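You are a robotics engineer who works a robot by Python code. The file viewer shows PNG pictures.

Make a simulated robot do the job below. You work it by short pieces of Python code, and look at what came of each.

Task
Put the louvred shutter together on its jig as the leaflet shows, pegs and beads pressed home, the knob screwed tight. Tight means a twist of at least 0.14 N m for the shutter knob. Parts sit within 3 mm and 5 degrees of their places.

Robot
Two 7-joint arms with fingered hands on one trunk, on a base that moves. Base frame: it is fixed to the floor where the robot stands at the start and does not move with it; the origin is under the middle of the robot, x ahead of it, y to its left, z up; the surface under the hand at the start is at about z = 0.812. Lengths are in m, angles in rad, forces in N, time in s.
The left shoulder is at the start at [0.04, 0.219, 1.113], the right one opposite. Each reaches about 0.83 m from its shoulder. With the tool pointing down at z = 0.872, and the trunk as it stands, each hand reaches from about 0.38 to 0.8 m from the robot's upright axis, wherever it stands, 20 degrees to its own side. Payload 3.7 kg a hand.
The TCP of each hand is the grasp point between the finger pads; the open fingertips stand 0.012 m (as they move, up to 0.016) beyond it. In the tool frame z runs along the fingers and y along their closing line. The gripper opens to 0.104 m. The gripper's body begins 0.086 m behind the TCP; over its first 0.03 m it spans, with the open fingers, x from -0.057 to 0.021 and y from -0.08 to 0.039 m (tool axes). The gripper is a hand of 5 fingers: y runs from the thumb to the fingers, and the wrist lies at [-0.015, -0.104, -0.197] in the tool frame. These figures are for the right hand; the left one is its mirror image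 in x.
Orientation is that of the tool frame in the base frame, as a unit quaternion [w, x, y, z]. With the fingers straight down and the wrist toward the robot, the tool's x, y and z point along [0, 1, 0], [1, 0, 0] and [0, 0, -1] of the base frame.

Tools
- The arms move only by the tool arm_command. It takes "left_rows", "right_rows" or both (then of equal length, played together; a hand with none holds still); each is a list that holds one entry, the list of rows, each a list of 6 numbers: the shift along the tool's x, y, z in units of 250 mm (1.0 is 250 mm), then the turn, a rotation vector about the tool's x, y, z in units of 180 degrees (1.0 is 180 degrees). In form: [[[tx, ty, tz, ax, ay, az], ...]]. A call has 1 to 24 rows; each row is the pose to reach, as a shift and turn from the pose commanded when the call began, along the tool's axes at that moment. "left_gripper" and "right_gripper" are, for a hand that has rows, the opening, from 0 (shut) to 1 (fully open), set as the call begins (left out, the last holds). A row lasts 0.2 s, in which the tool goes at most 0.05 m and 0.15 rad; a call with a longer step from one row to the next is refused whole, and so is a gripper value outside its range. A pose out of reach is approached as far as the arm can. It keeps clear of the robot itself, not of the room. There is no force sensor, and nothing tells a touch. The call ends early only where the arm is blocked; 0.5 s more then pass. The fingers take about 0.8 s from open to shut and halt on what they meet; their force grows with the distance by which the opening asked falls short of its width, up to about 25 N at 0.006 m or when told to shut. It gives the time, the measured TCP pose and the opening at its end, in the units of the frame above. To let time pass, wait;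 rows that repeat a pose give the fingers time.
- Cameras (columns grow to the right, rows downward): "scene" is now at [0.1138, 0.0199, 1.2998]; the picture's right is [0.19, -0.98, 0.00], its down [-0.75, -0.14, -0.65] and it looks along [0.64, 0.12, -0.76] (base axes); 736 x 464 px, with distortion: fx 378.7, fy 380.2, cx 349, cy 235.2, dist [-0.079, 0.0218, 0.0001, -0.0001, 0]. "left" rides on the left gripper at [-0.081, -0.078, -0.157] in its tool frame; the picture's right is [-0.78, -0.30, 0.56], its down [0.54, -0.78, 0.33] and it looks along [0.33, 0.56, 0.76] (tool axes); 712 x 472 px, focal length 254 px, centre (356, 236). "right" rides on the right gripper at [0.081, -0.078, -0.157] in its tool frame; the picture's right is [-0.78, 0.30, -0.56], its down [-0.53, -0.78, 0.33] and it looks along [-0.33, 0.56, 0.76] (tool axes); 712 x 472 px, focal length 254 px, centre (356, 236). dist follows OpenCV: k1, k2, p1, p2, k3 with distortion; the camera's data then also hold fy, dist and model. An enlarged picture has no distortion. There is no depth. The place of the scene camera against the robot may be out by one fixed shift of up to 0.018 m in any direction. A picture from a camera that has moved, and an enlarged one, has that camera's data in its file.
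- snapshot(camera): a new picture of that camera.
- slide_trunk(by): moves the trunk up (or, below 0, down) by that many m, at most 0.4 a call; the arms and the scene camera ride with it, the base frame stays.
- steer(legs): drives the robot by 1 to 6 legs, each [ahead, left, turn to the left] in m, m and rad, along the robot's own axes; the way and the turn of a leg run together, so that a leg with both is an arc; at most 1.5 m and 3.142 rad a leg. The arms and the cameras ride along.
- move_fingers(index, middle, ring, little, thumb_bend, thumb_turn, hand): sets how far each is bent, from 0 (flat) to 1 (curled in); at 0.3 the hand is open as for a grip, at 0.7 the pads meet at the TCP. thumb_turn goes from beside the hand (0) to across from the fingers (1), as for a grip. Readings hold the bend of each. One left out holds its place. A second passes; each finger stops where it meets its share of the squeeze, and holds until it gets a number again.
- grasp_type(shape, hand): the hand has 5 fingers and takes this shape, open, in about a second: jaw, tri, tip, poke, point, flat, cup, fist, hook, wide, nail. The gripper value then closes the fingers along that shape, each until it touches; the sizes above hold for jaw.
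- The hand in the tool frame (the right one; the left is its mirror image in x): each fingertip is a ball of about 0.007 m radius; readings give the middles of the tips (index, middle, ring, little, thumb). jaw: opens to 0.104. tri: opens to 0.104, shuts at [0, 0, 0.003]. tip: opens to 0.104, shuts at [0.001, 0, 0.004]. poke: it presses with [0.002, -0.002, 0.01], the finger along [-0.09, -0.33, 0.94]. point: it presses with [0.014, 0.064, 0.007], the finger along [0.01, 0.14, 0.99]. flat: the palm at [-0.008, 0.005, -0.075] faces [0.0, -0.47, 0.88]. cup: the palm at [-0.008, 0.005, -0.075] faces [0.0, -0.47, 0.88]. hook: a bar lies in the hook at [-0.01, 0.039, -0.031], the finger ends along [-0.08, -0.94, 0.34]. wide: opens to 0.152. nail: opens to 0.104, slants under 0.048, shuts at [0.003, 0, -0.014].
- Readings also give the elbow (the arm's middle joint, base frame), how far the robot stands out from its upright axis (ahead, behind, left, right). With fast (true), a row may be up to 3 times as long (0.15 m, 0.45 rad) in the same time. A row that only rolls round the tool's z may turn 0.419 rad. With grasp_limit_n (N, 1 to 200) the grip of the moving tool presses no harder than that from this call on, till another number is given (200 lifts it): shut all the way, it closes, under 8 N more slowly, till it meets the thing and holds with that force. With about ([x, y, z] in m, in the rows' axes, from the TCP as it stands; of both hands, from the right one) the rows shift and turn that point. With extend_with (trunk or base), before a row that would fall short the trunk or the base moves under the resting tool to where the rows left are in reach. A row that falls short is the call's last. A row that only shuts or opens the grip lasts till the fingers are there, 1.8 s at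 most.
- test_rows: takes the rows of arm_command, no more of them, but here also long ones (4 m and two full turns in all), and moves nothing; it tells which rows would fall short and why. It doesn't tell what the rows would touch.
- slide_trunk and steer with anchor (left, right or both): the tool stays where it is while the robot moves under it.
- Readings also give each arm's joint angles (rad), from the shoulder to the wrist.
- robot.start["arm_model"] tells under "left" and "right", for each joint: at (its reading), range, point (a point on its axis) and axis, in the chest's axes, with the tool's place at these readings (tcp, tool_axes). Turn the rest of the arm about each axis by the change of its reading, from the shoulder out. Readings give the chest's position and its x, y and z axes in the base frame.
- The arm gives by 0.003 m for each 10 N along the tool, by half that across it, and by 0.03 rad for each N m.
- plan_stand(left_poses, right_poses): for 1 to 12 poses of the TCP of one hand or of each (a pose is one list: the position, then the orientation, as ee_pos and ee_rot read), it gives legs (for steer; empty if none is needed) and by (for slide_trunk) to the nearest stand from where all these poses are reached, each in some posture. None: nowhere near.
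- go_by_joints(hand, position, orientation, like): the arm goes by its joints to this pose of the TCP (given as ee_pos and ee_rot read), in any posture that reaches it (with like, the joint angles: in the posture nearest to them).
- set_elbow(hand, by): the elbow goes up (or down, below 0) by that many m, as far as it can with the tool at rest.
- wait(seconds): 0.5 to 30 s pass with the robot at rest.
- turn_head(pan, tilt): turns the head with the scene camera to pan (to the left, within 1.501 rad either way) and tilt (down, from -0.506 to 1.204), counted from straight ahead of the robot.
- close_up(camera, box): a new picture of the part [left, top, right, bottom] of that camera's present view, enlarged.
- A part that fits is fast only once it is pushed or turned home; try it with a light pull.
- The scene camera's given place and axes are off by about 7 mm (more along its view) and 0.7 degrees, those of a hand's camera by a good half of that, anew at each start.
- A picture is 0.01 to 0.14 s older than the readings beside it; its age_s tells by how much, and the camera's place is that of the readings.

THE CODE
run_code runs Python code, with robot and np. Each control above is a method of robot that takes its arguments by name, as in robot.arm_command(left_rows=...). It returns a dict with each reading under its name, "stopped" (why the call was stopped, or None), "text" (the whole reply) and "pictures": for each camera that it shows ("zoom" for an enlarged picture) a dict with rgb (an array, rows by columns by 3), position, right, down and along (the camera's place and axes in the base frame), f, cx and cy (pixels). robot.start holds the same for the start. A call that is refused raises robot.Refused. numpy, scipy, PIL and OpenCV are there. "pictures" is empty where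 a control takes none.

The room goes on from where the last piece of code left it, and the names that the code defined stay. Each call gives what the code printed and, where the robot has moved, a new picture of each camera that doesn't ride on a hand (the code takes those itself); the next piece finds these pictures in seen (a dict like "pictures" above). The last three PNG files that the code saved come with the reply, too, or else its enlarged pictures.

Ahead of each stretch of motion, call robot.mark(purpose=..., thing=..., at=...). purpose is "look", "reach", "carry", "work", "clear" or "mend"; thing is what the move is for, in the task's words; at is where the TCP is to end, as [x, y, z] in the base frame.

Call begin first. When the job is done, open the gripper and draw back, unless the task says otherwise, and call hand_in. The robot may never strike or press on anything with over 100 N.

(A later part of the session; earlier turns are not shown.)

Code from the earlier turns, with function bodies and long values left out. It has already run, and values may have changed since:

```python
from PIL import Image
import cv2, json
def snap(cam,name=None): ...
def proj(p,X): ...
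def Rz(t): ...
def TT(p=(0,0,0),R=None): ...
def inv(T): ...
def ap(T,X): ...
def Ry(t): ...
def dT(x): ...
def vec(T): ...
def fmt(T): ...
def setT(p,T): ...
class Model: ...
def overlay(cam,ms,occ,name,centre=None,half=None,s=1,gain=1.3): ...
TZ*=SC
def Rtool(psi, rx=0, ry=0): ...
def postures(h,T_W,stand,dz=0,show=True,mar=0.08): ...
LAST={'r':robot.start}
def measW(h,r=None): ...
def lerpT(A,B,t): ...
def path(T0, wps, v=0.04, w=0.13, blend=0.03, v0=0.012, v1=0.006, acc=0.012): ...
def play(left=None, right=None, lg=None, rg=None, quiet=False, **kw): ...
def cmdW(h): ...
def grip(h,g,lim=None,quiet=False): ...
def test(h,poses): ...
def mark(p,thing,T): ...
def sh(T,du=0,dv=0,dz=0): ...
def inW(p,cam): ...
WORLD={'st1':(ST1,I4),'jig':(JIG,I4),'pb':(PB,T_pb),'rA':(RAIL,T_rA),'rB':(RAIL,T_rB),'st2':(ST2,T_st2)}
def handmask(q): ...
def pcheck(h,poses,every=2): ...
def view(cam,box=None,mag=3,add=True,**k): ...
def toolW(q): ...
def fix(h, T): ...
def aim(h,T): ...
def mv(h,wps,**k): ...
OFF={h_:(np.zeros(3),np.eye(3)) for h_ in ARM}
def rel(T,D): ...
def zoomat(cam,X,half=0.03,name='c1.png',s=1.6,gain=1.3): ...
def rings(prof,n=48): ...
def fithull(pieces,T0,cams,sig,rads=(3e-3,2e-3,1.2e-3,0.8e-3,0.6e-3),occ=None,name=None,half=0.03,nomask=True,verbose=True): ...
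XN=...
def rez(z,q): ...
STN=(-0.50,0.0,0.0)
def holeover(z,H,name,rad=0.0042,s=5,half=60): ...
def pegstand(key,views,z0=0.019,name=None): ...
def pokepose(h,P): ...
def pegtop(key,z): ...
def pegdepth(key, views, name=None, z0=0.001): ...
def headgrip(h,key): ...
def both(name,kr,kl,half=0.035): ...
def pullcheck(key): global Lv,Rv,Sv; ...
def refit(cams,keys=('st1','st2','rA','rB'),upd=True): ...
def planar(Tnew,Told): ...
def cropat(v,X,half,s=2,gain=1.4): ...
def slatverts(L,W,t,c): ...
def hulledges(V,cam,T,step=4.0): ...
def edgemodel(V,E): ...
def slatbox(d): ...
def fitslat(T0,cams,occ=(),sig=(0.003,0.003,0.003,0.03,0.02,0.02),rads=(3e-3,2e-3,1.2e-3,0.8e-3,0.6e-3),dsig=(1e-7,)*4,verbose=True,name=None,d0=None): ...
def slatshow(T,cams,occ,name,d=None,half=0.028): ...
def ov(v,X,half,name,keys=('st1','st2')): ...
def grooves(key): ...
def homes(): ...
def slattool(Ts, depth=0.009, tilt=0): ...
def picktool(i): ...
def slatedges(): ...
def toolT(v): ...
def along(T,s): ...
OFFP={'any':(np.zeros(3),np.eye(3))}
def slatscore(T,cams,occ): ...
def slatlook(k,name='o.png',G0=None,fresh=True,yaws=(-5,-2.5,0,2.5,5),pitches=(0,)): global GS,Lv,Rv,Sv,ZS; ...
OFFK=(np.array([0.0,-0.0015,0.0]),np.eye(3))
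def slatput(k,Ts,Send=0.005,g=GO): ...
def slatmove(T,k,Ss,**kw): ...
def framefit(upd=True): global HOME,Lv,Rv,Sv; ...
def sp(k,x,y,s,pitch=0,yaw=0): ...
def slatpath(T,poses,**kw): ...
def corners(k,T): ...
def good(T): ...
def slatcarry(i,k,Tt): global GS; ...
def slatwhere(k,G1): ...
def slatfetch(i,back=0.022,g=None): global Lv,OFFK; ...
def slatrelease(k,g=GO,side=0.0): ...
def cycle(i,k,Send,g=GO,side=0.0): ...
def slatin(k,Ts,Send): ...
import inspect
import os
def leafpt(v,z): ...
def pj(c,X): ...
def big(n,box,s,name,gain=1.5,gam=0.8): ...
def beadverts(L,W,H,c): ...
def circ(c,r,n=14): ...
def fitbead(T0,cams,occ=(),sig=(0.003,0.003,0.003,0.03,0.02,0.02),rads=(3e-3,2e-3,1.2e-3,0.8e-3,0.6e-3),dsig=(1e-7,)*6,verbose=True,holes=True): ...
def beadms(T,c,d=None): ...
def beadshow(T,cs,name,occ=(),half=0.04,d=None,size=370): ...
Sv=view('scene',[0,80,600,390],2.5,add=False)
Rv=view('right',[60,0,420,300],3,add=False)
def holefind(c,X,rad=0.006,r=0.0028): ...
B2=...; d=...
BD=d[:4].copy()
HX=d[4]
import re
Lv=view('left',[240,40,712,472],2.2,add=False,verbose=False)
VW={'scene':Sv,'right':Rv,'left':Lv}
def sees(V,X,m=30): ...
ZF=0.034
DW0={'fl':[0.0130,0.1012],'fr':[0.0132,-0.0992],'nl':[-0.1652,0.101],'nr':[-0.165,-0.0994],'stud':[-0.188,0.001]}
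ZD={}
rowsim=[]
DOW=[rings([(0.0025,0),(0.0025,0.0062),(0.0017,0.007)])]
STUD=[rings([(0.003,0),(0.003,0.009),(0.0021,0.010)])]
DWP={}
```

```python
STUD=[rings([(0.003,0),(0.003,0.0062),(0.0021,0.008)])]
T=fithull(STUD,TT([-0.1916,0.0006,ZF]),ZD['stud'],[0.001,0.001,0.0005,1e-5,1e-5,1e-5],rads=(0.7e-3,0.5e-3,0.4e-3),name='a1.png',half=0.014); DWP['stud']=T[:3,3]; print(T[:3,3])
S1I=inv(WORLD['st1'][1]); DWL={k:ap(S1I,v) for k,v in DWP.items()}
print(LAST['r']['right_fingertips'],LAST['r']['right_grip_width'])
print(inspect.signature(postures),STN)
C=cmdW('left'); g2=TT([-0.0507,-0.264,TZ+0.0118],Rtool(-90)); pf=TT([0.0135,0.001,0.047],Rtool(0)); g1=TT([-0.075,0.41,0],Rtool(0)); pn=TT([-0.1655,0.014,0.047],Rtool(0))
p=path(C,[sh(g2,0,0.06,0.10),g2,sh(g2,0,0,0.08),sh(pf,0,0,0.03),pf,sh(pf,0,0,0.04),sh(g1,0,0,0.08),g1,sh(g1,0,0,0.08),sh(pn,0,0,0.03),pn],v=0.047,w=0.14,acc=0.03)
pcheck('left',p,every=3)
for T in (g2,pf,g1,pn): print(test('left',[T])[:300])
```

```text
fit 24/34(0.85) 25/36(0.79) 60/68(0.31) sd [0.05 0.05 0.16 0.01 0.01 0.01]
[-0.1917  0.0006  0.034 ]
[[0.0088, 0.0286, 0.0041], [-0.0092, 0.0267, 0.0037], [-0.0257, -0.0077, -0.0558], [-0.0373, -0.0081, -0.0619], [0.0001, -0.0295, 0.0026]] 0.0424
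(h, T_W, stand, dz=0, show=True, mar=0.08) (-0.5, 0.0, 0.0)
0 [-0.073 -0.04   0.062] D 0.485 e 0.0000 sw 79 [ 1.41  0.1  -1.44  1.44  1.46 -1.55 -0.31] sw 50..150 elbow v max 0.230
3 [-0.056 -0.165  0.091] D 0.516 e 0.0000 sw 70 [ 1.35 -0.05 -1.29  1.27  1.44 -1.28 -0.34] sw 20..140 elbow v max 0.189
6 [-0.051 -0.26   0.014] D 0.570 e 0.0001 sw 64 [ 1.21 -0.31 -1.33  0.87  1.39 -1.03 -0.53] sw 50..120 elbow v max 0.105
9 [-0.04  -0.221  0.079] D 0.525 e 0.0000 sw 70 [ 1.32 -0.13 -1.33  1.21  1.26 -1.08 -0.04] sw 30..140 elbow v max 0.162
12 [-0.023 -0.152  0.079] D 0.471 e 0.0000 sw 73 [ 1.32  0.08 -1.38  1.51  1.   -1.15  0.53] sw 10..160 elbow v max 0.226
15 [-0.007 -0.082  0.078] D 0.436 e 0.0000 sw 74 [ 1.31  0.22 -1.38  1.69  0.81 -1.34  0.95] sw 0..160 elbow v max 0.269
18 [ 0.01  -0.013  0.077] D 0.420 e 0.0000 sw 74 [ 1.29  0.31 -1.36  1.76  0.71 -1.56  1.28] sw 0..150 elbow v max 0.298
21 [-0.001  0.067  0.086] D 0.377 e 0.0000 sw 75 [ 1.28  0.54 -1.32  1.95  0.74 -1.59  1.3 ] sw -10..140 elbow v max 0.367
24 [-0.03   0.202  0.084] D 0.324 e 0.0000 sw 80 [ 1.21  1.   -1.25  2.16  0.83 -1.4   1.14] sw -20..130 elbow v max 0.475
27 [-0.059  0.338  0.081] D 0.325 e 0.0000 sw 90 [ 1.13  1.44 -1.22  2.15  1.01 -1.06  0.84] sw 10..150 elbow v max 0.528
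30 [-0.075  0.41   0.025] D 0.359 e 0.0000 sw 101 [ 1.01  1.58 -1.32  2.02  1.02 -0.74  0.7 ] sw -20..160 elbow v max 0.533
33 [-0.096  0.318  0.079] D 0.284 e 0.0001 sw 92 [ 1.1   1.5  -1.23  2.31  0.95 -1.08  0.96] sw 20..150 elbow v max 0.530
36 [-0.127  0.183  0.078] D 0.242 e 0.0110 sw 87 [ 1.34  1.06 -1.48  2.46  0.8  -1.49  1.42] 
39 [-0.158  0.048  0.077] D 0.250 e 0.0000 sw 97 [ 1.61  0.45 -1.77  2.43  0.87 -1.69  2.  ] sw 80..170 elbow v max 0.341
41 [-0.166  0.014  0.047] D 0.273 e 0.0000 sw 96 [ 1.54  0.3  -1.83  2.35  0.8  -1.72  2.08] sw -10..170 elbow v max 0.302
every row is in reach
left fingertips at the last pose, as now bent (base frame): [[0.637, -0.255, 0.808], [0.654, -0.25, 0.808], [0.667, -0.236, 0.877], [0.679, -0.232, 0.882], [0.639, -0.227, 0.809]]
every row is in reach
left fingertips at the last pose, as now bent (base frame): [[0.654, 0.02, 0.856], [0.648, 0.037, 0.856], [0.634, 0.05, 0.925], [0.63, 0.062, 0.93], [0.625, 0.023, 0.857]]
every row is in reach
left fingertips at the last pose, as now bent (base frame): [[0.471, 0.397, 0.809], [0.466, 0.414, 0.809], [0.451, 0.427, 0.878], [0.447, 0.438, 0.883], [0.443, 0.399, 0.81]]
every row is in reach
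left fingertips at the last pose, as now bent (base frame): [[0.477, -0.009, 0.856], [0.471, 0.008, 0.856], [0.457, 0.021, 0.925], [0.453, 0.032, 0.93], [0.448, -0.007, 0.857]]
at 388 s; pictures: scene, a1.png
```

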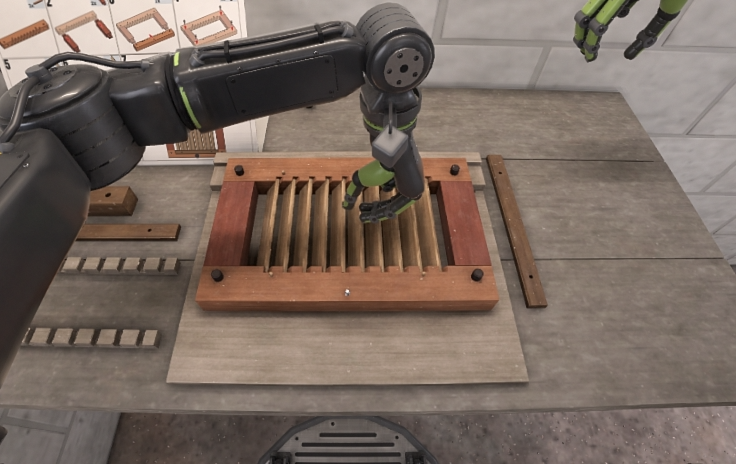

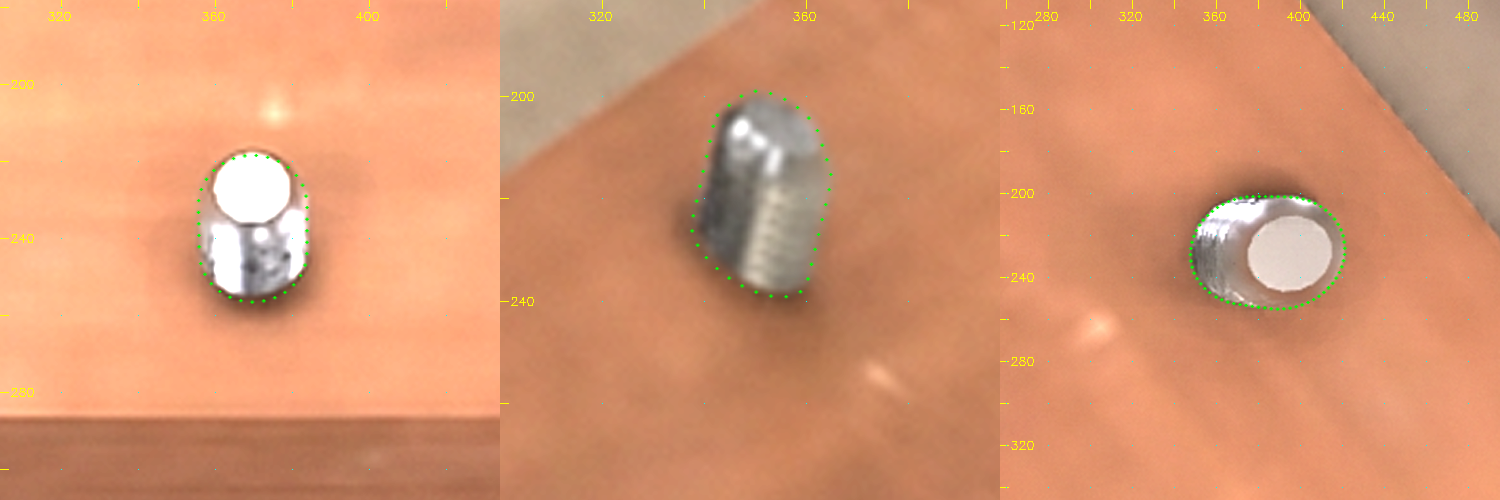

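```python
print([(a.round(4).tolist(),b.round(4).tolist()) for a,b in WORLD['jig'][0].boxes],fmt(WORLD['jig'][1]))
print(OFF['left'],OFFK,{k:v[0] for k,v in OFFP.items()})
for nm,T in (('far',pf),('near',pn)):
    cam=setT(inW(snap('left'),'left'),T@XN['left'])
    print(nm,[proj(cam,T[:3,3]+[0,s,-0.002]).round().tolist() for s in (0.144,0.1,0,-0.1,-0.144)])
Image.fromarray(snap('left')['rgb']).save('a1.png')
```

```text
[([-0.2967, -0.2243, -0.0118], [0.0739, 0.2251, 0.0]), ([0.0496, -0.2243, 0.0], [0.0739, 0.2251, 0.0256]), ([0.003, 0.1957, 0.0], [0.0496, 0.2251, 0.0138]), ([0.003, -0.2243, 0.0], [0.0496, -0.1957, 0.0138])] mm [0. 0. 0.] deg [0. 0. 0.]
(array([0.001 , 0.0003, 0.001 ]), array([[1., 0., 0.],
       [0., 1., 0.],
       [0., 0., 1.]])) (array([ 0.0001, -0.0021,  0.0003]), array([[1., 0., 0.],
       [0., 1., 0.],
       [0., 0., 1.]])) {'any': array([0.001 , 0.0003, 0.001 ])}
far [[240.0, 356.0], [271.0, 337.0], [359.0, 284.0], [484.0, 208.0], [558.0, 164.0]]
near [[240.0, 356.0], [271.0, 337.0], [359.0, 284.0], [484.0, 208.0], [558.0, 164.0]]
at 388 s; pictures: a1.png
```

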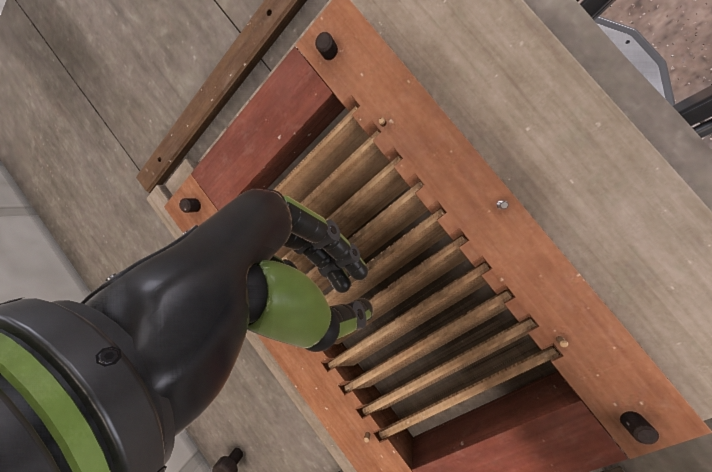

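```python
def beadmodel():
    m=Model(); m.P=np.zeros((0,3)); m.D=np.zeros((0,3)); m.boxes=[(np.array([-BD[0]/2,-BD[1]/2,0]),np.array([BD[0]/2,BD[1]/2,BD[2]]))]; return m
BM=beadmodel()
RB=-1.8; GB=0.36
gS=TT([B2[0,3],B2[1,3],TZ+0.0108],Rtool(-90+np.degrees(np.arctan2(B2[1,0],B2[0,0])),RB))
C=cmdW('left'); mark('reach','bead',gS)
w1=lerpT(C,gS,0.4); w1[2,3]=0.088
p=path(C,[w1,aim('left',sh(gS,0,0.004,0.078)),(aim('left',sh(gS,0,0,0.022)),0.022)],v=0.047,w=0.14,acc=0.014)
print(len(p),[ (T[:3,3]*1000).round().tolist() for T in p]); t=test('left',p); assert t.startswith('every row'),t
r=play(left=p,lg=GB); print(r['left_fingertips'],r['left_shape'])
Lv=view('left',[240,0,712,472],2.2,add=False); print(rel(toolT(Lv),gS),'| reading',rel(measW('left'),gS))
Sv=view('scene',[150,130,600,390],2.5,add=False); Rv=view('right',[60,0,420,300],3,add=False)
for nm,V_ in (('a1.png',Lv),('a2.png',Rv),('a3.png',Sv)):
    z=rez(zoomat(V_['cam'],gS[:3,3]+[0,0,0.01],0.06,None),V_); a=(z['rgb']*1.4).clip(0,255).astype(np.uint8).copy()
    for tp in (0,1,4):
        X=ap(toolT(Lv),r['left_fingertips'][tp]); cv2.circle(a,tuple(proj(z,X).round().astype(int).tolist()),int(0.007*z['f']/np.linalg.norm(X-z['position'])),(0,255,0),1)
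    Image.fromarray(a).save(nm)
```

```text
10 [[-74.0, -32.0, 61.0], [-72.0, -55.0, 68.0], [-68.0, -89.0, 79.0], [-64.0, -131.0, 86.0], [-59.0, -174.0, 84.0], [-54.0, -218.0, 81.0], [-50.0, -253.0, 73.0], [-50.0, -262.0, 50.0], [-50.0, -263.0, 31.0], [-50.0, -264.0, 22.0]]
["left joints allow a turn about the tool's z of: [0.175, -1.222]"]
t 390.3 stopped None out [0.623, 0.369, 0.283, 0.501] chest z 1.1197
  left W [ -50.9 -264.7   21.1] err [-1.2 -1.  -0.9] [ 0.2   0.18 -0.02] grip 0.0366 q [ 1.34 -0.28 -1.54  0.89  1.66 -0.89 -0.51] elb [-0.17  0.11  0.24]
[[-0.0096, 0.0254, 0.0047], [0.0091, 0.0258, 0.0039], [0.0252, -0.0071, -0.0551], [0.0359, -0.008, -0.0625], [0.0001, -0.0271, 0.0036]] tri
  left patches 147 (0.41) edges 146/190 (0.61 px) shiftW [-2.27 -1.51  0.55] [ 0.1   0.04 -0.12] vs patch only [-0.1  0.   0.   0.1  0.2  0.1] sd [0.08 0.07 0.06 0.24 0.2  0.21]
off mm [ 0.47  0.75 22.24] deg [0.16 0.09 0.02] | reading off mm [-0.2  -0.68 22.09] deg [ 0.2   0.18 -0.02]
  scene patches 160 (0.32) edges 1127/1207 (0.41 px) shiftW [0.32 0.12 0.34] [-0.01  0.03 -0.  ] vs patch only [-0.  -0.2  0.  -0.3  0.1 -0. ] sd [0.17 0.17 0.08 0.33 0.3  0.13]
  right patches 104 (0.34) edges 808/903 (0.43 px) shiftW [-1.61  0.45 -0.18] [-0.01 -0.    0.04] vs patch only [-0.   0.   0.   0.1  0.   0. ] sd [0.12 0.13 0.07 0.23 0.18 0.16]
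at 390 s; pictures: scene, a1.png, a2.png, a3.png
```

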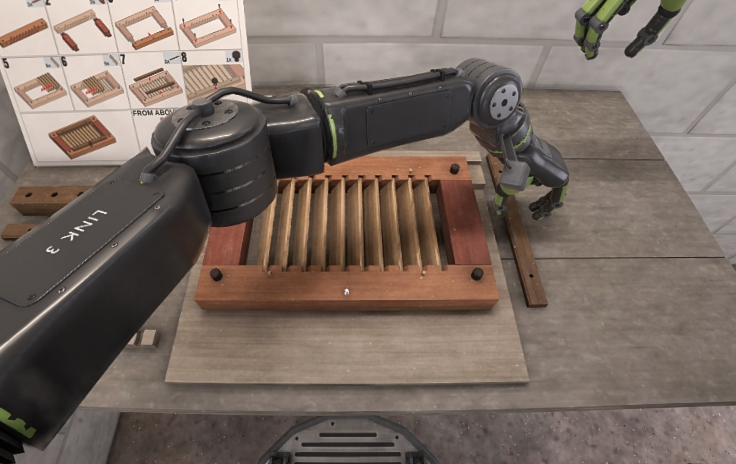

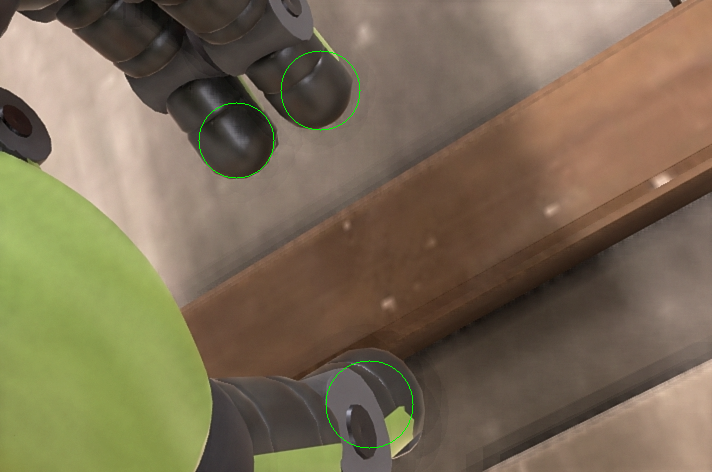

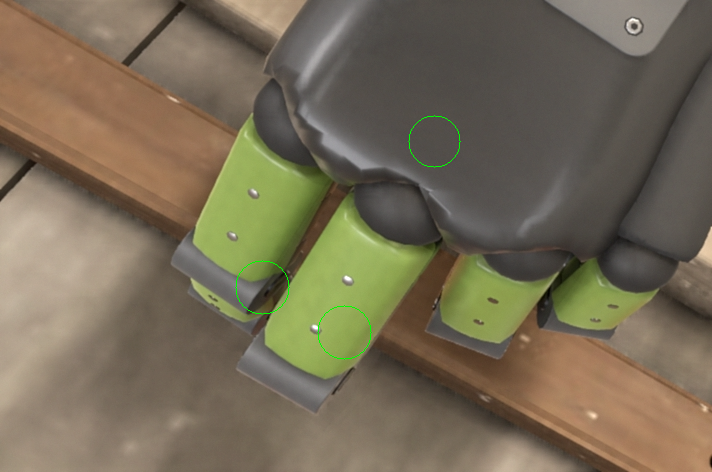

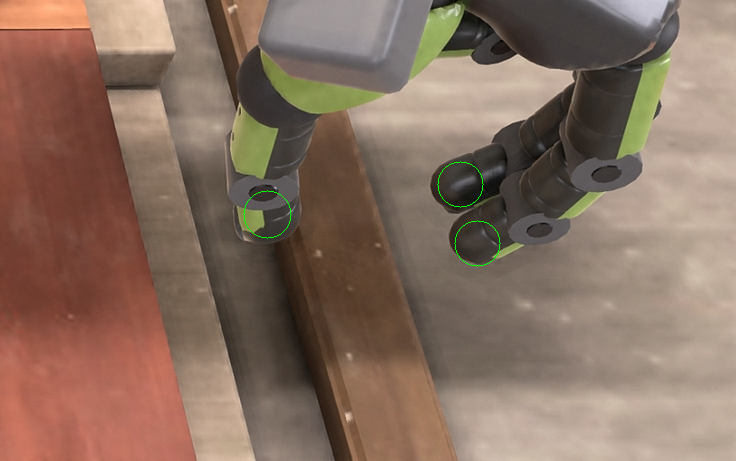

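```python
fix('left',toolT(Lv)); OFF['left']=(OFF['left'][0],np.eye(3))
RB=-0.3; gS=TT([B2[0,3],B2[1,3],TZ+0.0113],Rtool(-90,RB))
r=mv('left',[(sh(gS,0,0,0.010),0.009),(gS,0.008)])
r=grip('left',0.0,lim=12); print(r['left_fingertips'])
WORLD.pop('b2',None)
Lv=view('left',[240,0,712,472],2.2,add=False,occ=[(BM,B2)]); print(rel(toolT(Lv),gS),'| reading',rel(measW('left'),gS))
def beadzooms(Tg,cams=('left','right','scene'),half=0.065):
    VV={'left':Lv,'right':Rv,'scene':Sv}; o=[]
    for cm in cams:
        for s in (1,-1):
            X=ap(Tg,[s*0.112,0,0.005])
            if cm=='left' and (inv(toolW(Lv))@np.r_[X,1])[0]>0: continue
            if sees(VV[cm],X,10): z=rez(zoomat(cm,X,half,None),VV[cm]); handmask(z); o.append((z,s*0.115))
    return o
Sv=view('scene',[150,130,600,390],2.5,add=False,verbose=False,occ=[(BM,B2)]); Rv=view('right',[60,0,420,300],3,add=False,verbose=False,occ=[(BM,B2)])
ZB=beadzooms(B2); Tb,_=fitbead(B2,[z for z,_ in ZB],list(WORLD.values()),sig=(0.001,0.002,0.001,0.03,0.01,0.02),rads=(1.5e-3,1.2e-3,0.8e-3,0.6e-3)); print(fmt(Tb)); beadshow(Tb,ZB,'a1.png')
z=zoomat('left',gS[:3,3],0.05,'a2.png',s=1.2,gain=1.6); z=zoomat('scene',gS[:3,3],0.04,'a3.png',s=1.2,gain=1.6)
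```

```text
offset [ 0.5 -0.5  0.8] [-0.16 -0.09 -0.02]
["left joints allow a turn about the tool's z of: [0.175, -1.222]"]
t 391.5 stopped None out [0.623, 0.369, 0.284, 0.501] chest z 1.1197
  left W [ -51.  -263.7    0.3] err [-0.8  0.7  0. ] [-0.03  0.14  0.08] grip 0.0366 q [ 1.31 -0.32 -1.55  0.82  1.64 -0.89 -0.55] elb [-0.17  0.1   0.23]
["left joints allow a turn about the tool's z of: [0.175, -1.222]"]
t 392.8 stopped None out [0.623, 0.369, 0.284, 0.501] chest z 1.1197
  left W [ -51.  -263.8    0.3] err [-0.8  0.6  0. ] [-0.03  0.14  0.08] grip 0.0231 q [ 1.31 -0.32 -1.55  0.82  1.64 -0.89 -0.55] elb [-0.17  0.1   0.23]
[[-0.0081, 0.0196, 0.0039], [0.0089, 0.0191, 0.0047], [0.0246, -0.0069, -0.0596], [0.0343, -0.0079, -0.0655], [0.0003, -0.0184, 0.0034]]
  left patches 122 (0.42) edges 130/147 (0.45 px) shiftW [-1.07 -0.56  0.38] [ 0.11 -0.   -0.14] vs patch only [-0.1  0.   0.   0.1  0.2  0.2] sd [0.08 0.07 0.07 0.26 0.22 0.25]
off mm [0.25 0.15 0.48] deg [0.04 0.14 0.02] | reading off mm [-0.3   0.17  0.79] deg [-0.03  0.14  0.08]
 fit 101/102(0.14) 0/0(0.00) 14/14(0.28) 84/103(0.58) 4/6(0.16) 0/0(0.00) 66/106(0.85) 0/0(0.00) 14/14(0.13) 26/28(0.04) 3/10(1.32) 0/0(0.00) 74/74(0.13) 0/0(0.00) 14/14(0.14) sd [0.04 0.05 0.06 6.99 0.61 0.29 0.   0.   0.   0.   0.   0.  ]
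mm [ -50.67 -264.53  -12.3 ] deg [0.3  0.44 0.28]
at 393 s; pictures: scene, a1.png, a2.png, a3.png
```

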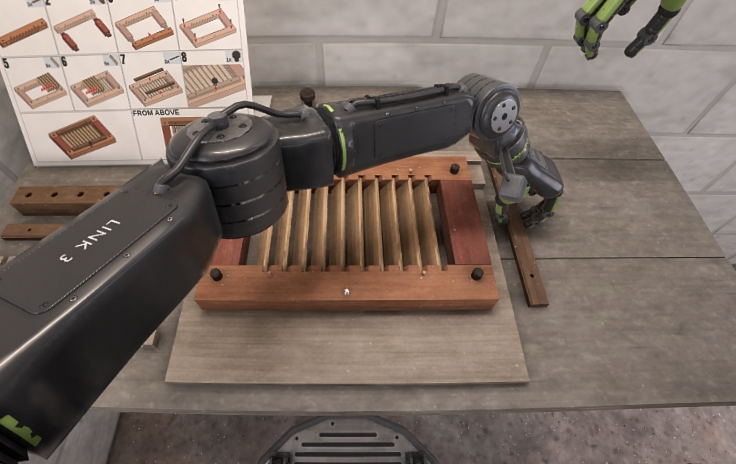

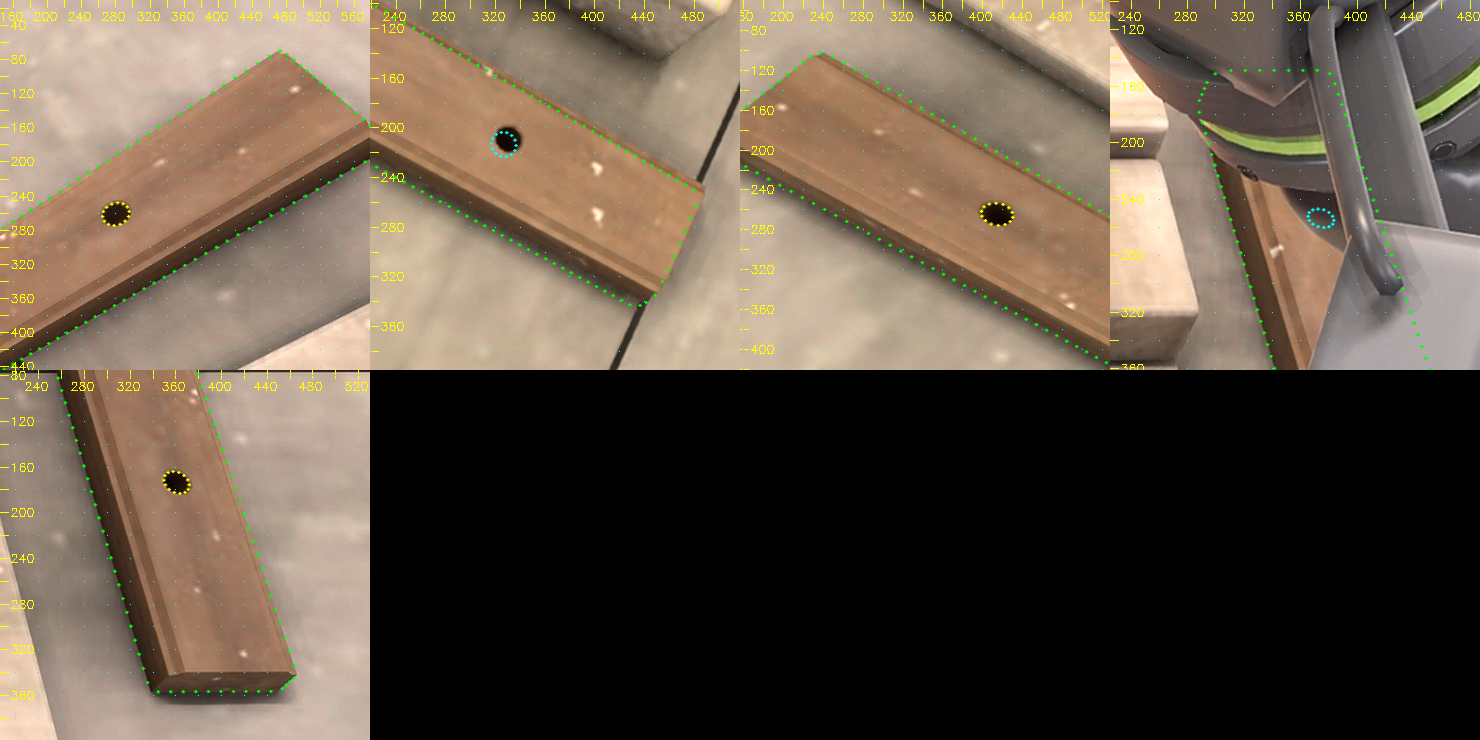

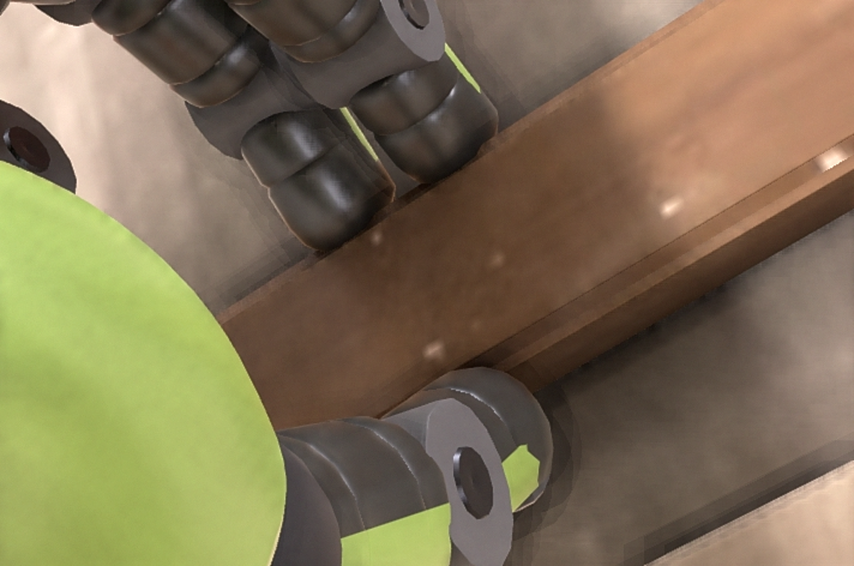

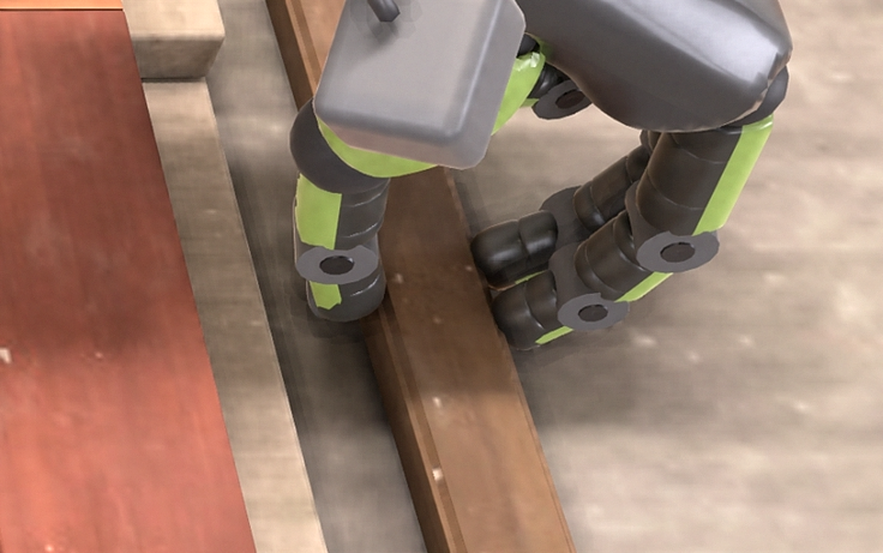

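```python
from scipy.optimize import least_squares
def holesolve(Tg,ZB,rad=0.008,sig=(0.003,0.003,0.003,0.02,0.05,0.05)):
    obs=[]
    for z,xx in ZB:
        s=np.sign(xx); p=holefind(z,ap(Tg,[s*HX,0,BD[2]]),rad)
        if p is not None: obs.append((z,s,p))
    f=lambda x:np.r_[np.concatenate([(proj(z,ap(Tg@dT(x),[s*HX,0,BD[2]]))-p)/0.7 for z,s,p in obs]),x/np.array(sig)]
    o=least_squares(f,np.zeros(6),loss='soft_l1',x_scale=np.array(sig)); print('  holes',[(z['cam'],int(s),round(float(np.linalg.norm(proj(z,ap(Tg@dT(o.x),[s*HX,0,BD[2]]))-p)),1)) for z,s,p in obs])
    return Tg@dT(o.x)
def beadlook(G0=None,Tg=None,name='a1.png',fresh=True,rad=0.008,rbox=[60,0,420,300],hand=True):
    global Lv,Rv,Sv,ZB,GBD
    G0=GBD if G0 is None else G0
    if fresh:
        T0=measW('left')@G0 if Tg is None else Tg; occ=[(BM,T0)]
        Lv=view('left',[240,0,712,472],2.2,add=False,occ=occ,verbose=False); Rv=view('right',rbox,3,add=False,occ=occ,verbose=False); Sv=view('scene',[150,130,600,390],2.5,add=False,occ=occ,verbose=False)
    T0=toolW(Lv)@G0 if Tg is None else Tg
    if fresh: ZB=beadzooms(T0)
    T=holesolve(T0,ZB,rad); T=holesolve(T,ZB,0.003)
    T,_=fitbead(T,[z for z,_ in ZB],list(WORLD.values()),sig=(0.0005,0.0005,0.0007,0.03,0.005,0.004),rads=(0.8e-3,0.6e-3,0.5e-3))
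    if hand: GBD=inv(toolW(Lv))@T
    if name: beadshow(T,ZB,name,size=300)
    print('bead',fmt(T),'| in hand',fmt(inv(toolW(Lv))@T@TT([0,0,0],Rtool(-90))))
    return T
GBD=inv(toolW(Lv))@B2
def seat(side):
    a,b=[ap(WORLD['st1'][1],DWL[side+k]) for k in 'lr']; return TT((a+b)/2,Rz(np.arctan2(*(a-b)[[1,0]])))
print(fmt(seat('f')),fmt(seat('n')))
C=cmdW('left'); mark('carry','bead',seat('f')@inv(GBD))
r=play(left=[sh(C,0,0,z) for z in (0.005,0.013,0.023,0.033)]); print(r['left_fingertips']); Tb=beadlook()
```

```text
mm [13.55  0.97 33.91] deg [ 0.    0.   89.98] mm [-165.55    0.62   33.9 ] deg [ 0.    0.   90.02]
["left joints allow a turn about the tool's z of: [0.175, -1.222]"]
t 394.1 stopped None out [0.623, 0.369, 0.284, 0.501] chest z 1.1197
  left W [ -50.1 -263.9   32.9] err [ 0.1  0.6 -0.4] [-0.03  0.14  0.08] grip 0.0224 q [ 1.36 -0.3  -1.52  0.87  1.64 -0.94 -0.5 ] elb [-0.17  0.11  0.25]
[[-0.0081, 0.0196, 0.0039], [0.0089, 0.0191, 0.0047], [0.0252, -0.0049, -0.0654], [0.0362, -0.0058, -0.07], [0.0003, -0.0184, 0.0034]]
  holes [('left', -1, 0.1), ('right', 1, 0.5), ('right', -1, 0.7), ('scene', 1, 0.7), ('scene', -1, 1.1)]
  holes [('left', -1, 0.1), ('right', 1, 0.5), ('right', -1, 0.7), ('scene', 1, 0.7), ('scene', -1, 1.1)]
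 fit 99/101(0.13) 0/0(0.00) 13/14(0.39) 113/114(0.16) 11/12(0.65) 0/0(0.00) 104/109(0.13) 0/0(0.00) 11/11(0.58) 38/38(0.10) 14/14(0.16) 0/0(0.00) 77/77(0.31) 0/0(0.00) 14/14(0.26) sd [0.03 0.03 0.04 5.69 0.42 0.22 0.   0.   0.   0.   0.   0.  ]
bead mm [ -49.73 -264.     21.93] deg [ 0.24 -0.45  0.86] | in hand mm [ 1.73 -0.92 11.24] deg [ 0.53  0.58 -0.82]
at 394 s; pictures: scene, a1.png
```

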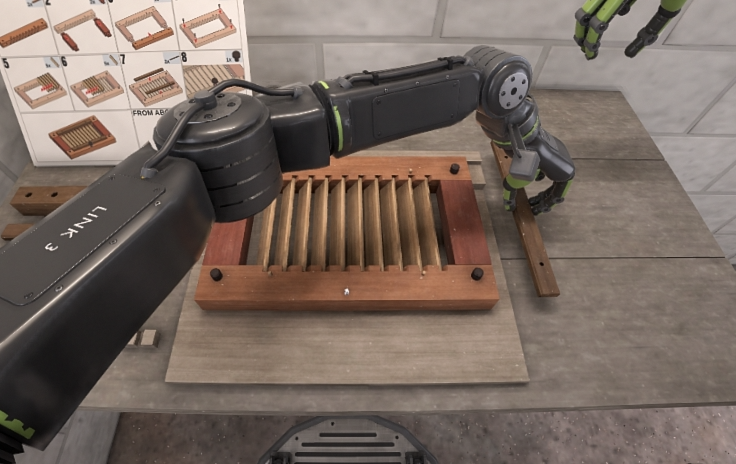

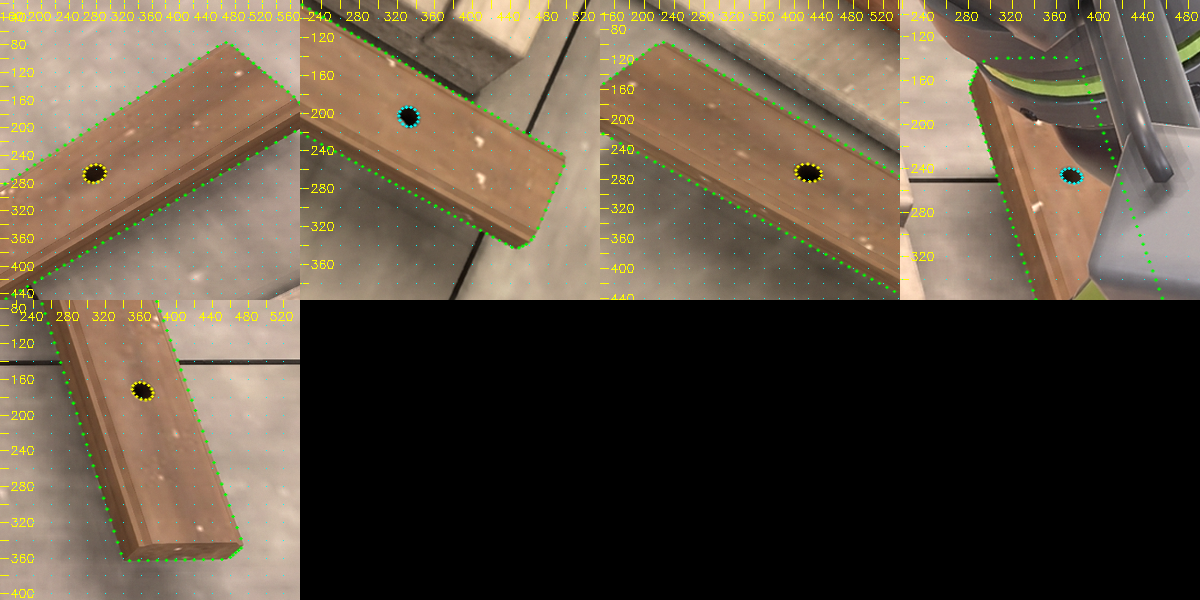

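```python
def holeerr(T,side):
    S=seat(side); e=ap(inv(S)@T,[[HX,0,0],[-HX,0,0]])-[[HX,0,0],[-HX,0,0]]; e=e@S[:3,:3].T*1000; print('  hole - dowel (u,v,z) left',e[0].round(2),'right',e[1].round(2),'roll %.1f'%np.degrees(vec(inv(S)@T)[3])); return e
SF=seat('f'); C=cmdW('left'); Gc=inv(Tb)@C
OFF['left']=OFFP['any']; tl=lambda T:aim('left',T@inv(GBD)@TT([0,0,0]))
GT=inv(toolT(Lv))@Tb; tl=lambda T:aim('left',T@inv(GT))
up=sh(C,0,0,0.05); pre=tl(sh(SF,0,0,0.038)); hv=tl(sh(SF,0,0,0.013))
p=path(C,[(up,0.03),(pre,0.042),(hv,0.012)],v=0.042,w=0.125,acc=0.011)
lo=[ap(T@GT,beadverts(*BD)) for T in p]; print(len(p),[(round(V[:,2].min()*1000),round(V[:,1].max()*1000)) for V in lo])
t=test('left',p); assert t.startswith('every row'),t
r=play(left=p); print(r['left_fingertips']); Tb=beadlook(); e=holeerr(Tb,'f')
```

```text
18 [(31, -249), (52, -249), (71, -227), (71, -190), (71, -153), (71, -117), (71, -82), (71, -49), (72, -17), (72, 14), (72, 42), (72, 69), (72, 94), (73, 117), (73, 134), (69, 144), (56, 145), (48, 145)]
["left joints allow a turn about the tool's z of: [2.793, -2.269]"]
t 398.1 stopped None out [0.623, 0.367, 0.363, 0.501] chest z 1.1224
  left W [14.7  2.4 58.3] err [ 0.3  1.  -0.9] [ 0.2   0.07 -0.04] grip 0.0224 q [ 1.6   0.33 -1.78  1.77  0.88 -1.32  1.58] elb [-0.15  0.31  0.31]
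[[-0.0081, 0.0196, 0.0039], [0.0089, 0.0191, 0.0047], [0.0252, -0.0049, -0.0654], [0.0362, -0.0058, -0.07], [0.0003, -0.0184, 0.0034]]
  holes [('left', -1, 0.8), ('right', -1, 0.2), ('scene', 1, 0.0), ('scene', -1, 1.7)]
  holes [('left', -1, 0.8), ('right', -1, 0.2), ('scene', 1, 0.0), ('scene', -1, 1.7)]
 fit 98/102(0.17) 0/0(0.00) 13/14(0.61) 24/34(0.63) 0/0(0.00) 0/0(0.00) 28/54(1.15) 0/0(0.00) 5/11(1.43) 105/109(0.14) 14/14(0.58) 0/0(0.00) 81/108(0.54) 0/0(0.00) 10/14(0.79) sd [0.06 0.09 0.1  5.03 1.02 0.83 0.   0.   0.   0.   0.   0.  ]
bead mm [13.49  3.34 48.  ] deg [ 0.36 -0.46 90.16] | in hand mm [ 1.91 -1.45 10.32] deg [ 0.5   0.84 -0.99]
  hole - dowel (u,v,z) left [-0.37  2.36 15.01] right [ 0.26  2.37 13.17] roll -0.1
at 398 s; pictures: scene, a1.png
```

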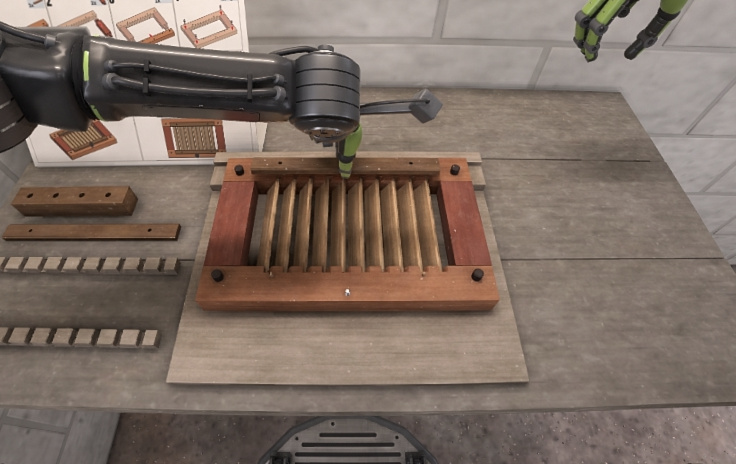

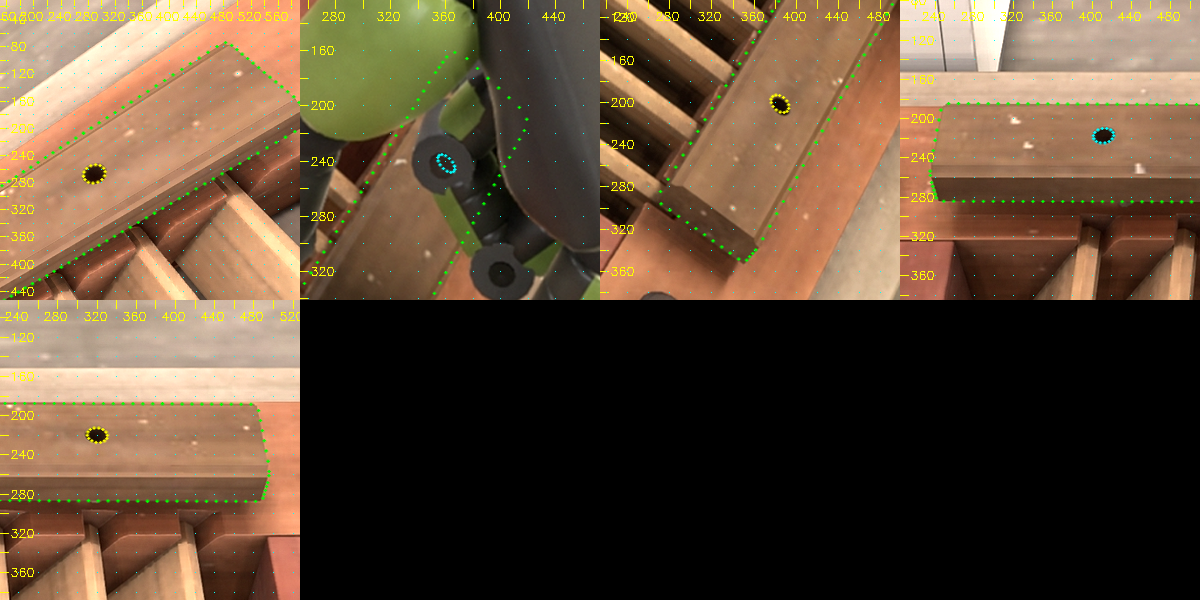

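```python
al=list(WORLD.values())
zr=rez(zoomat('right',ap(Tb,[-0.04,0,0.005]),0.11,None),Rv); handmask(zr)
zl=rez(zoomat('left',ap(Tb,[-0.04,0,0.005]),0.065,None),Lv); handmask(zl)
Z={ (z['cam'],int(np.sign(x))):z for z,x in ZB}
for nm,cs in (('R+S',[Z['right',-1],zr,Z['scene',1],Z['scene',-1]]),('L+S',[Z['left',-1],zl,Z['scene',1],Z['scene',-1]]),('L+R',[Z['left',-1],zl,Z['right',-1],zr]),('all',[Z['left',-1],zl,Z['right',-1],zr,Z['scene',1],Z['scene',-1]])):
    T,_=fitbead(Tb,cs,al,sig=(0.001,0.001,0.001,0.02,0.01,0.01),rads=(1e-3,0.8e-3,0.6e-3,0.5e-3)); print(nm); holeerr(T,'f')
ims=[]
for c in (zr,zl,Z['scene',-1],Z['right',-1]):
    overlay(c,beadms(T,c)+[WORLD['st1']],al+[(BM,sh(T,0,0,-0.001))],'tmp.png'); ims.append(np.array(Image.open('tmp.png').convert('RGB').resize((736,470))))
os.remove('tmp.png'); Image.fromarray(np.vstack([np.hstack(ims[:2]),np.hstack(ims[2:])])).save('a1.png')
```

```text
fit 30/46(1.00) 0/0(0.00) 14/14(0.49) 36/64(1.11) 0/1(1.61) 14/14(0.52) 108/108(0.16) 14/14(0.28) 0/0(0.00) 102/108(0.20) 0/0(0.00) 14/14(0.52) sd [0.08 0.12 0.13 4.41 1.12 1.08 0.   0.   0.   0.   0.   0.  ]
R+S
  hole - dowel (u,v,z) left [ 0.03  2.39 14.59] right [ 0.89  2.4  12.66] roll -0.5
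 fit 95/102(0.13) 0/0(0.00) 14/14(0.52) 94/96(0.12) 0/0(0.00) 12/14(0.58) 109/109(0.16) 14/14(0.51) 0/0(0.00) 84/108(0.29) 0/0(0.00) 13/14(0.73) sd [0.06 0.1  0.11 3.96 1.31 1.09 0.   0.   0.   0.   0.   0.  ]
L+S
  hole - dowel (u,v,z) left [ 0.02  2.42 14.59] right [ 0.21  2.42 13.28] roll -0.2
 fit 100/102(0.20) 0/0(0.00) 13/14(0.39) 94/96(0.17) 0/0(0.00) 11/14(0.53) 32/48(0.46) 0/0(0.00) 9/14(0.97) 34/59(0.77) 0/1(1.33) 8/13(0.94) sd [0.05 0.13 0.26 7.96 2.17 0.98 0.   0.   0.   0.   0.   0.  ]
L+R
  hole - dowel (u,v,z) left [-0.18  2.27 14.84] right [ 0.43  2.28 12.8 ] roll -0.3
 fit 99/102(0.21) 0/0(0.00) 11/14(0.62) 94/96(0.16) 0/0(0.00) 11/14(0.75) 32/51(0.76) 0/0(0.00) 7/12(0.97) 39/63(0.86) 1/1(1.09) 7/12(0.98) 108/108(0.15) 14/14(0.55) 0/0(0.00) 74/109(0.60) 0/0(0.00) 9/14(0.78) sd [0.05 0.08 0.09 4.52 0.94 0.8  0.   0.   0.   0.   0.   0.  ]
all
  hole - dowel (u,v,z) left [-0.28  2.3  14.91] right [ 0.33  2.31 13.02] roll 0.1
at 398 s; pictures: a1.png
```

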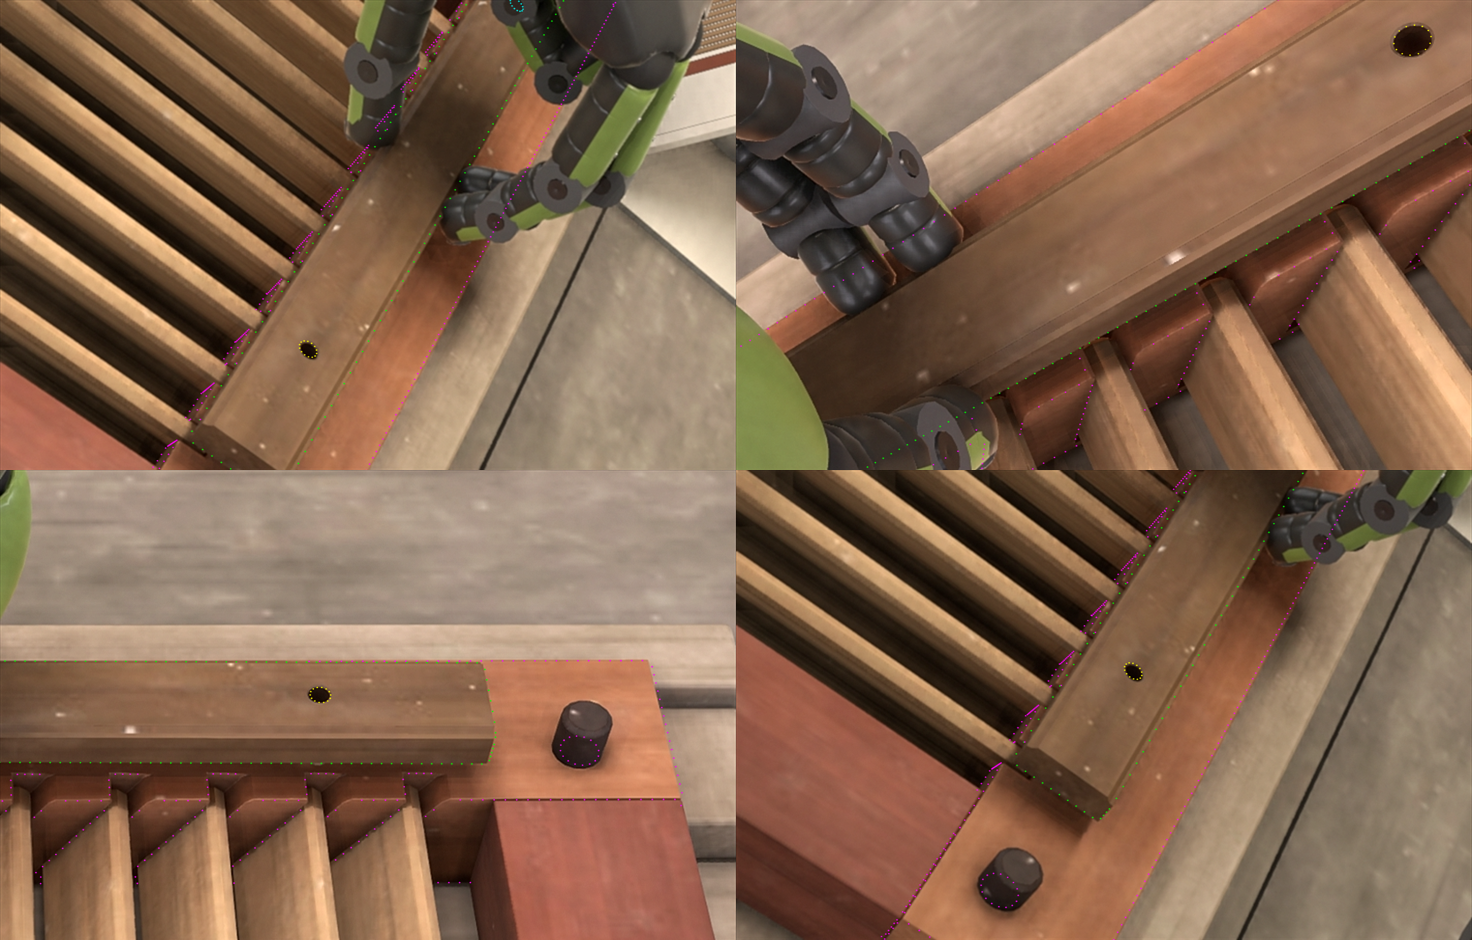

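```python
def beadlook2(side,G0=None,name='a1.png',Tg=None,rbox=[60,0,420,300]):
    global ZB,GBD
    T=beadlook(G0,Tg,name=None,rbox=rbox); al=list(WORLD.values())
    zr=rez(zoomat('right',ap(T,[-0.02,0,0.005]),0.11,None),Rv); handmask(zr); zl=rez(zoomat('left',ap(T,[-0.04,0,0.005]),0.065,None),Lv); handmask(zl)
    ZB=[(z,x) for z,x in ZB if holefind(z,ap(T,[np.sign(x)*HX,0,BD[2]]),0.002) is not None]; cs=[z for z,x in ZB]+[zr,zl]
    es=[]
    for cams in (('right','scene'),('left','scene'),('left','right')):
        T_,_=fitbead(T,[c for c in cs if c['cam'] in cams],al,sig=(0.001,0.001,0.001,0.02,0.01,0.01),rads=(0.8e-3,0.6e-3,0.5e-3),verbose=False); print(cams,end=''); holeerr(T_,side); es.append(vec(inv(T)@T_))
    T=T@dT(np.mean(es,0)); print('mean',end=''); e=holeerr(T,side); GBD=inv(toolW(Lv))@T
    if name: beadshow(T,ZB,name,size=360)
    return T,e
def beadmove(T,poses,**kw):
    Gc=inv(T)@cmdW('left'); return play(left=[P@Gc for P in poses],**kw)
Tb=SF@TT(SF[:3,:3].T@np.array([0.17,2.35,13.8])*1e-3,Rz(np.radians(0.15))@Ry(-0.009)); holeerr(Tb,'f')
mark('work','bead',SF@inv(GT))
r=beadmove(Tb,[sh(SF,0,0.0002,0.0115),sh(SF,0,0,0.0087)]); Tb,e=beadlook2('f')
```

```text
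hole - dowel (u,v,z) left [-0.09  2.35 14.7 ] right [ 0.43  2.35 12.9 ] roll 0.0
["left joints allow a turn about the tool's z of: [2.793, -2.269]"]
t 398.7 stopped None out [0.623, 0.367, 0.362, 0.501] chest z 1.1223
  left W [14.5 -0.2 53.8] err [ 0.2  0.7 -0.3] [0.14 0.06 0.04] grip 0.0224 q [ 1.59  0.33 -1.78  1.76  0.88 -1.31  1.59] elb [-0.15  0.3   0.31]
  holes [('left', -1, 0.7), ('right', -1, 0.2), ('scene', 1, 0.0), ('scene', -1, 1.4)]
  holes [('left', -1, 0.7), ('right', -1, 0.2), ('scene', 1, 0.0), ('scene', -1, 1.4)]
 fit 93/98(0.22) 0/0(0.00) 14/14(0.42) 25/37(0.72) 1/1(0.30) 0/0(0.00) 34/59(0.83) 0/0(0.00) 6/12(1.06) 106/108(0.17) 14/14(0.42) 0/0(0.00) 95/106(0.35) 0/0(0.00) 9/14(0.93) sd [0.05 0.09 0.1  4.23 0.93 0.79 0.   0.   0.   0.   0.   0.  ]
bead mm [13.59  0.72 43.48] deg [-0.15 -0.31 90.19] | in hand mm [ 1.88 -1.47 10.27] deg [ 0.2   0.88 -1.03]
('right', 'scene')  hole - dowel (u,v,z) left [-0.27 -0.28  9.66] right [ 0.6  -0.28  9.26] roll -0.3
('left', 'scene')  hole - dowel (u,v,z) left [ 0.14 -0.2   9.23] right [ 0.38 -0.2   9.47] roll -0.4
('left', 'right')  hole - dowel (u,v,z) left [-0.19 -0.3   9.59] right [ 0.45 -0.3   9.23] roll 0.2
mean  hole - dowel (u,v,z) left [-0.11 -0.26  9.49] right [ 0.48 -0.26  9.32] roll -0.2
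at 399 s; pictures: scene, a1.png
```

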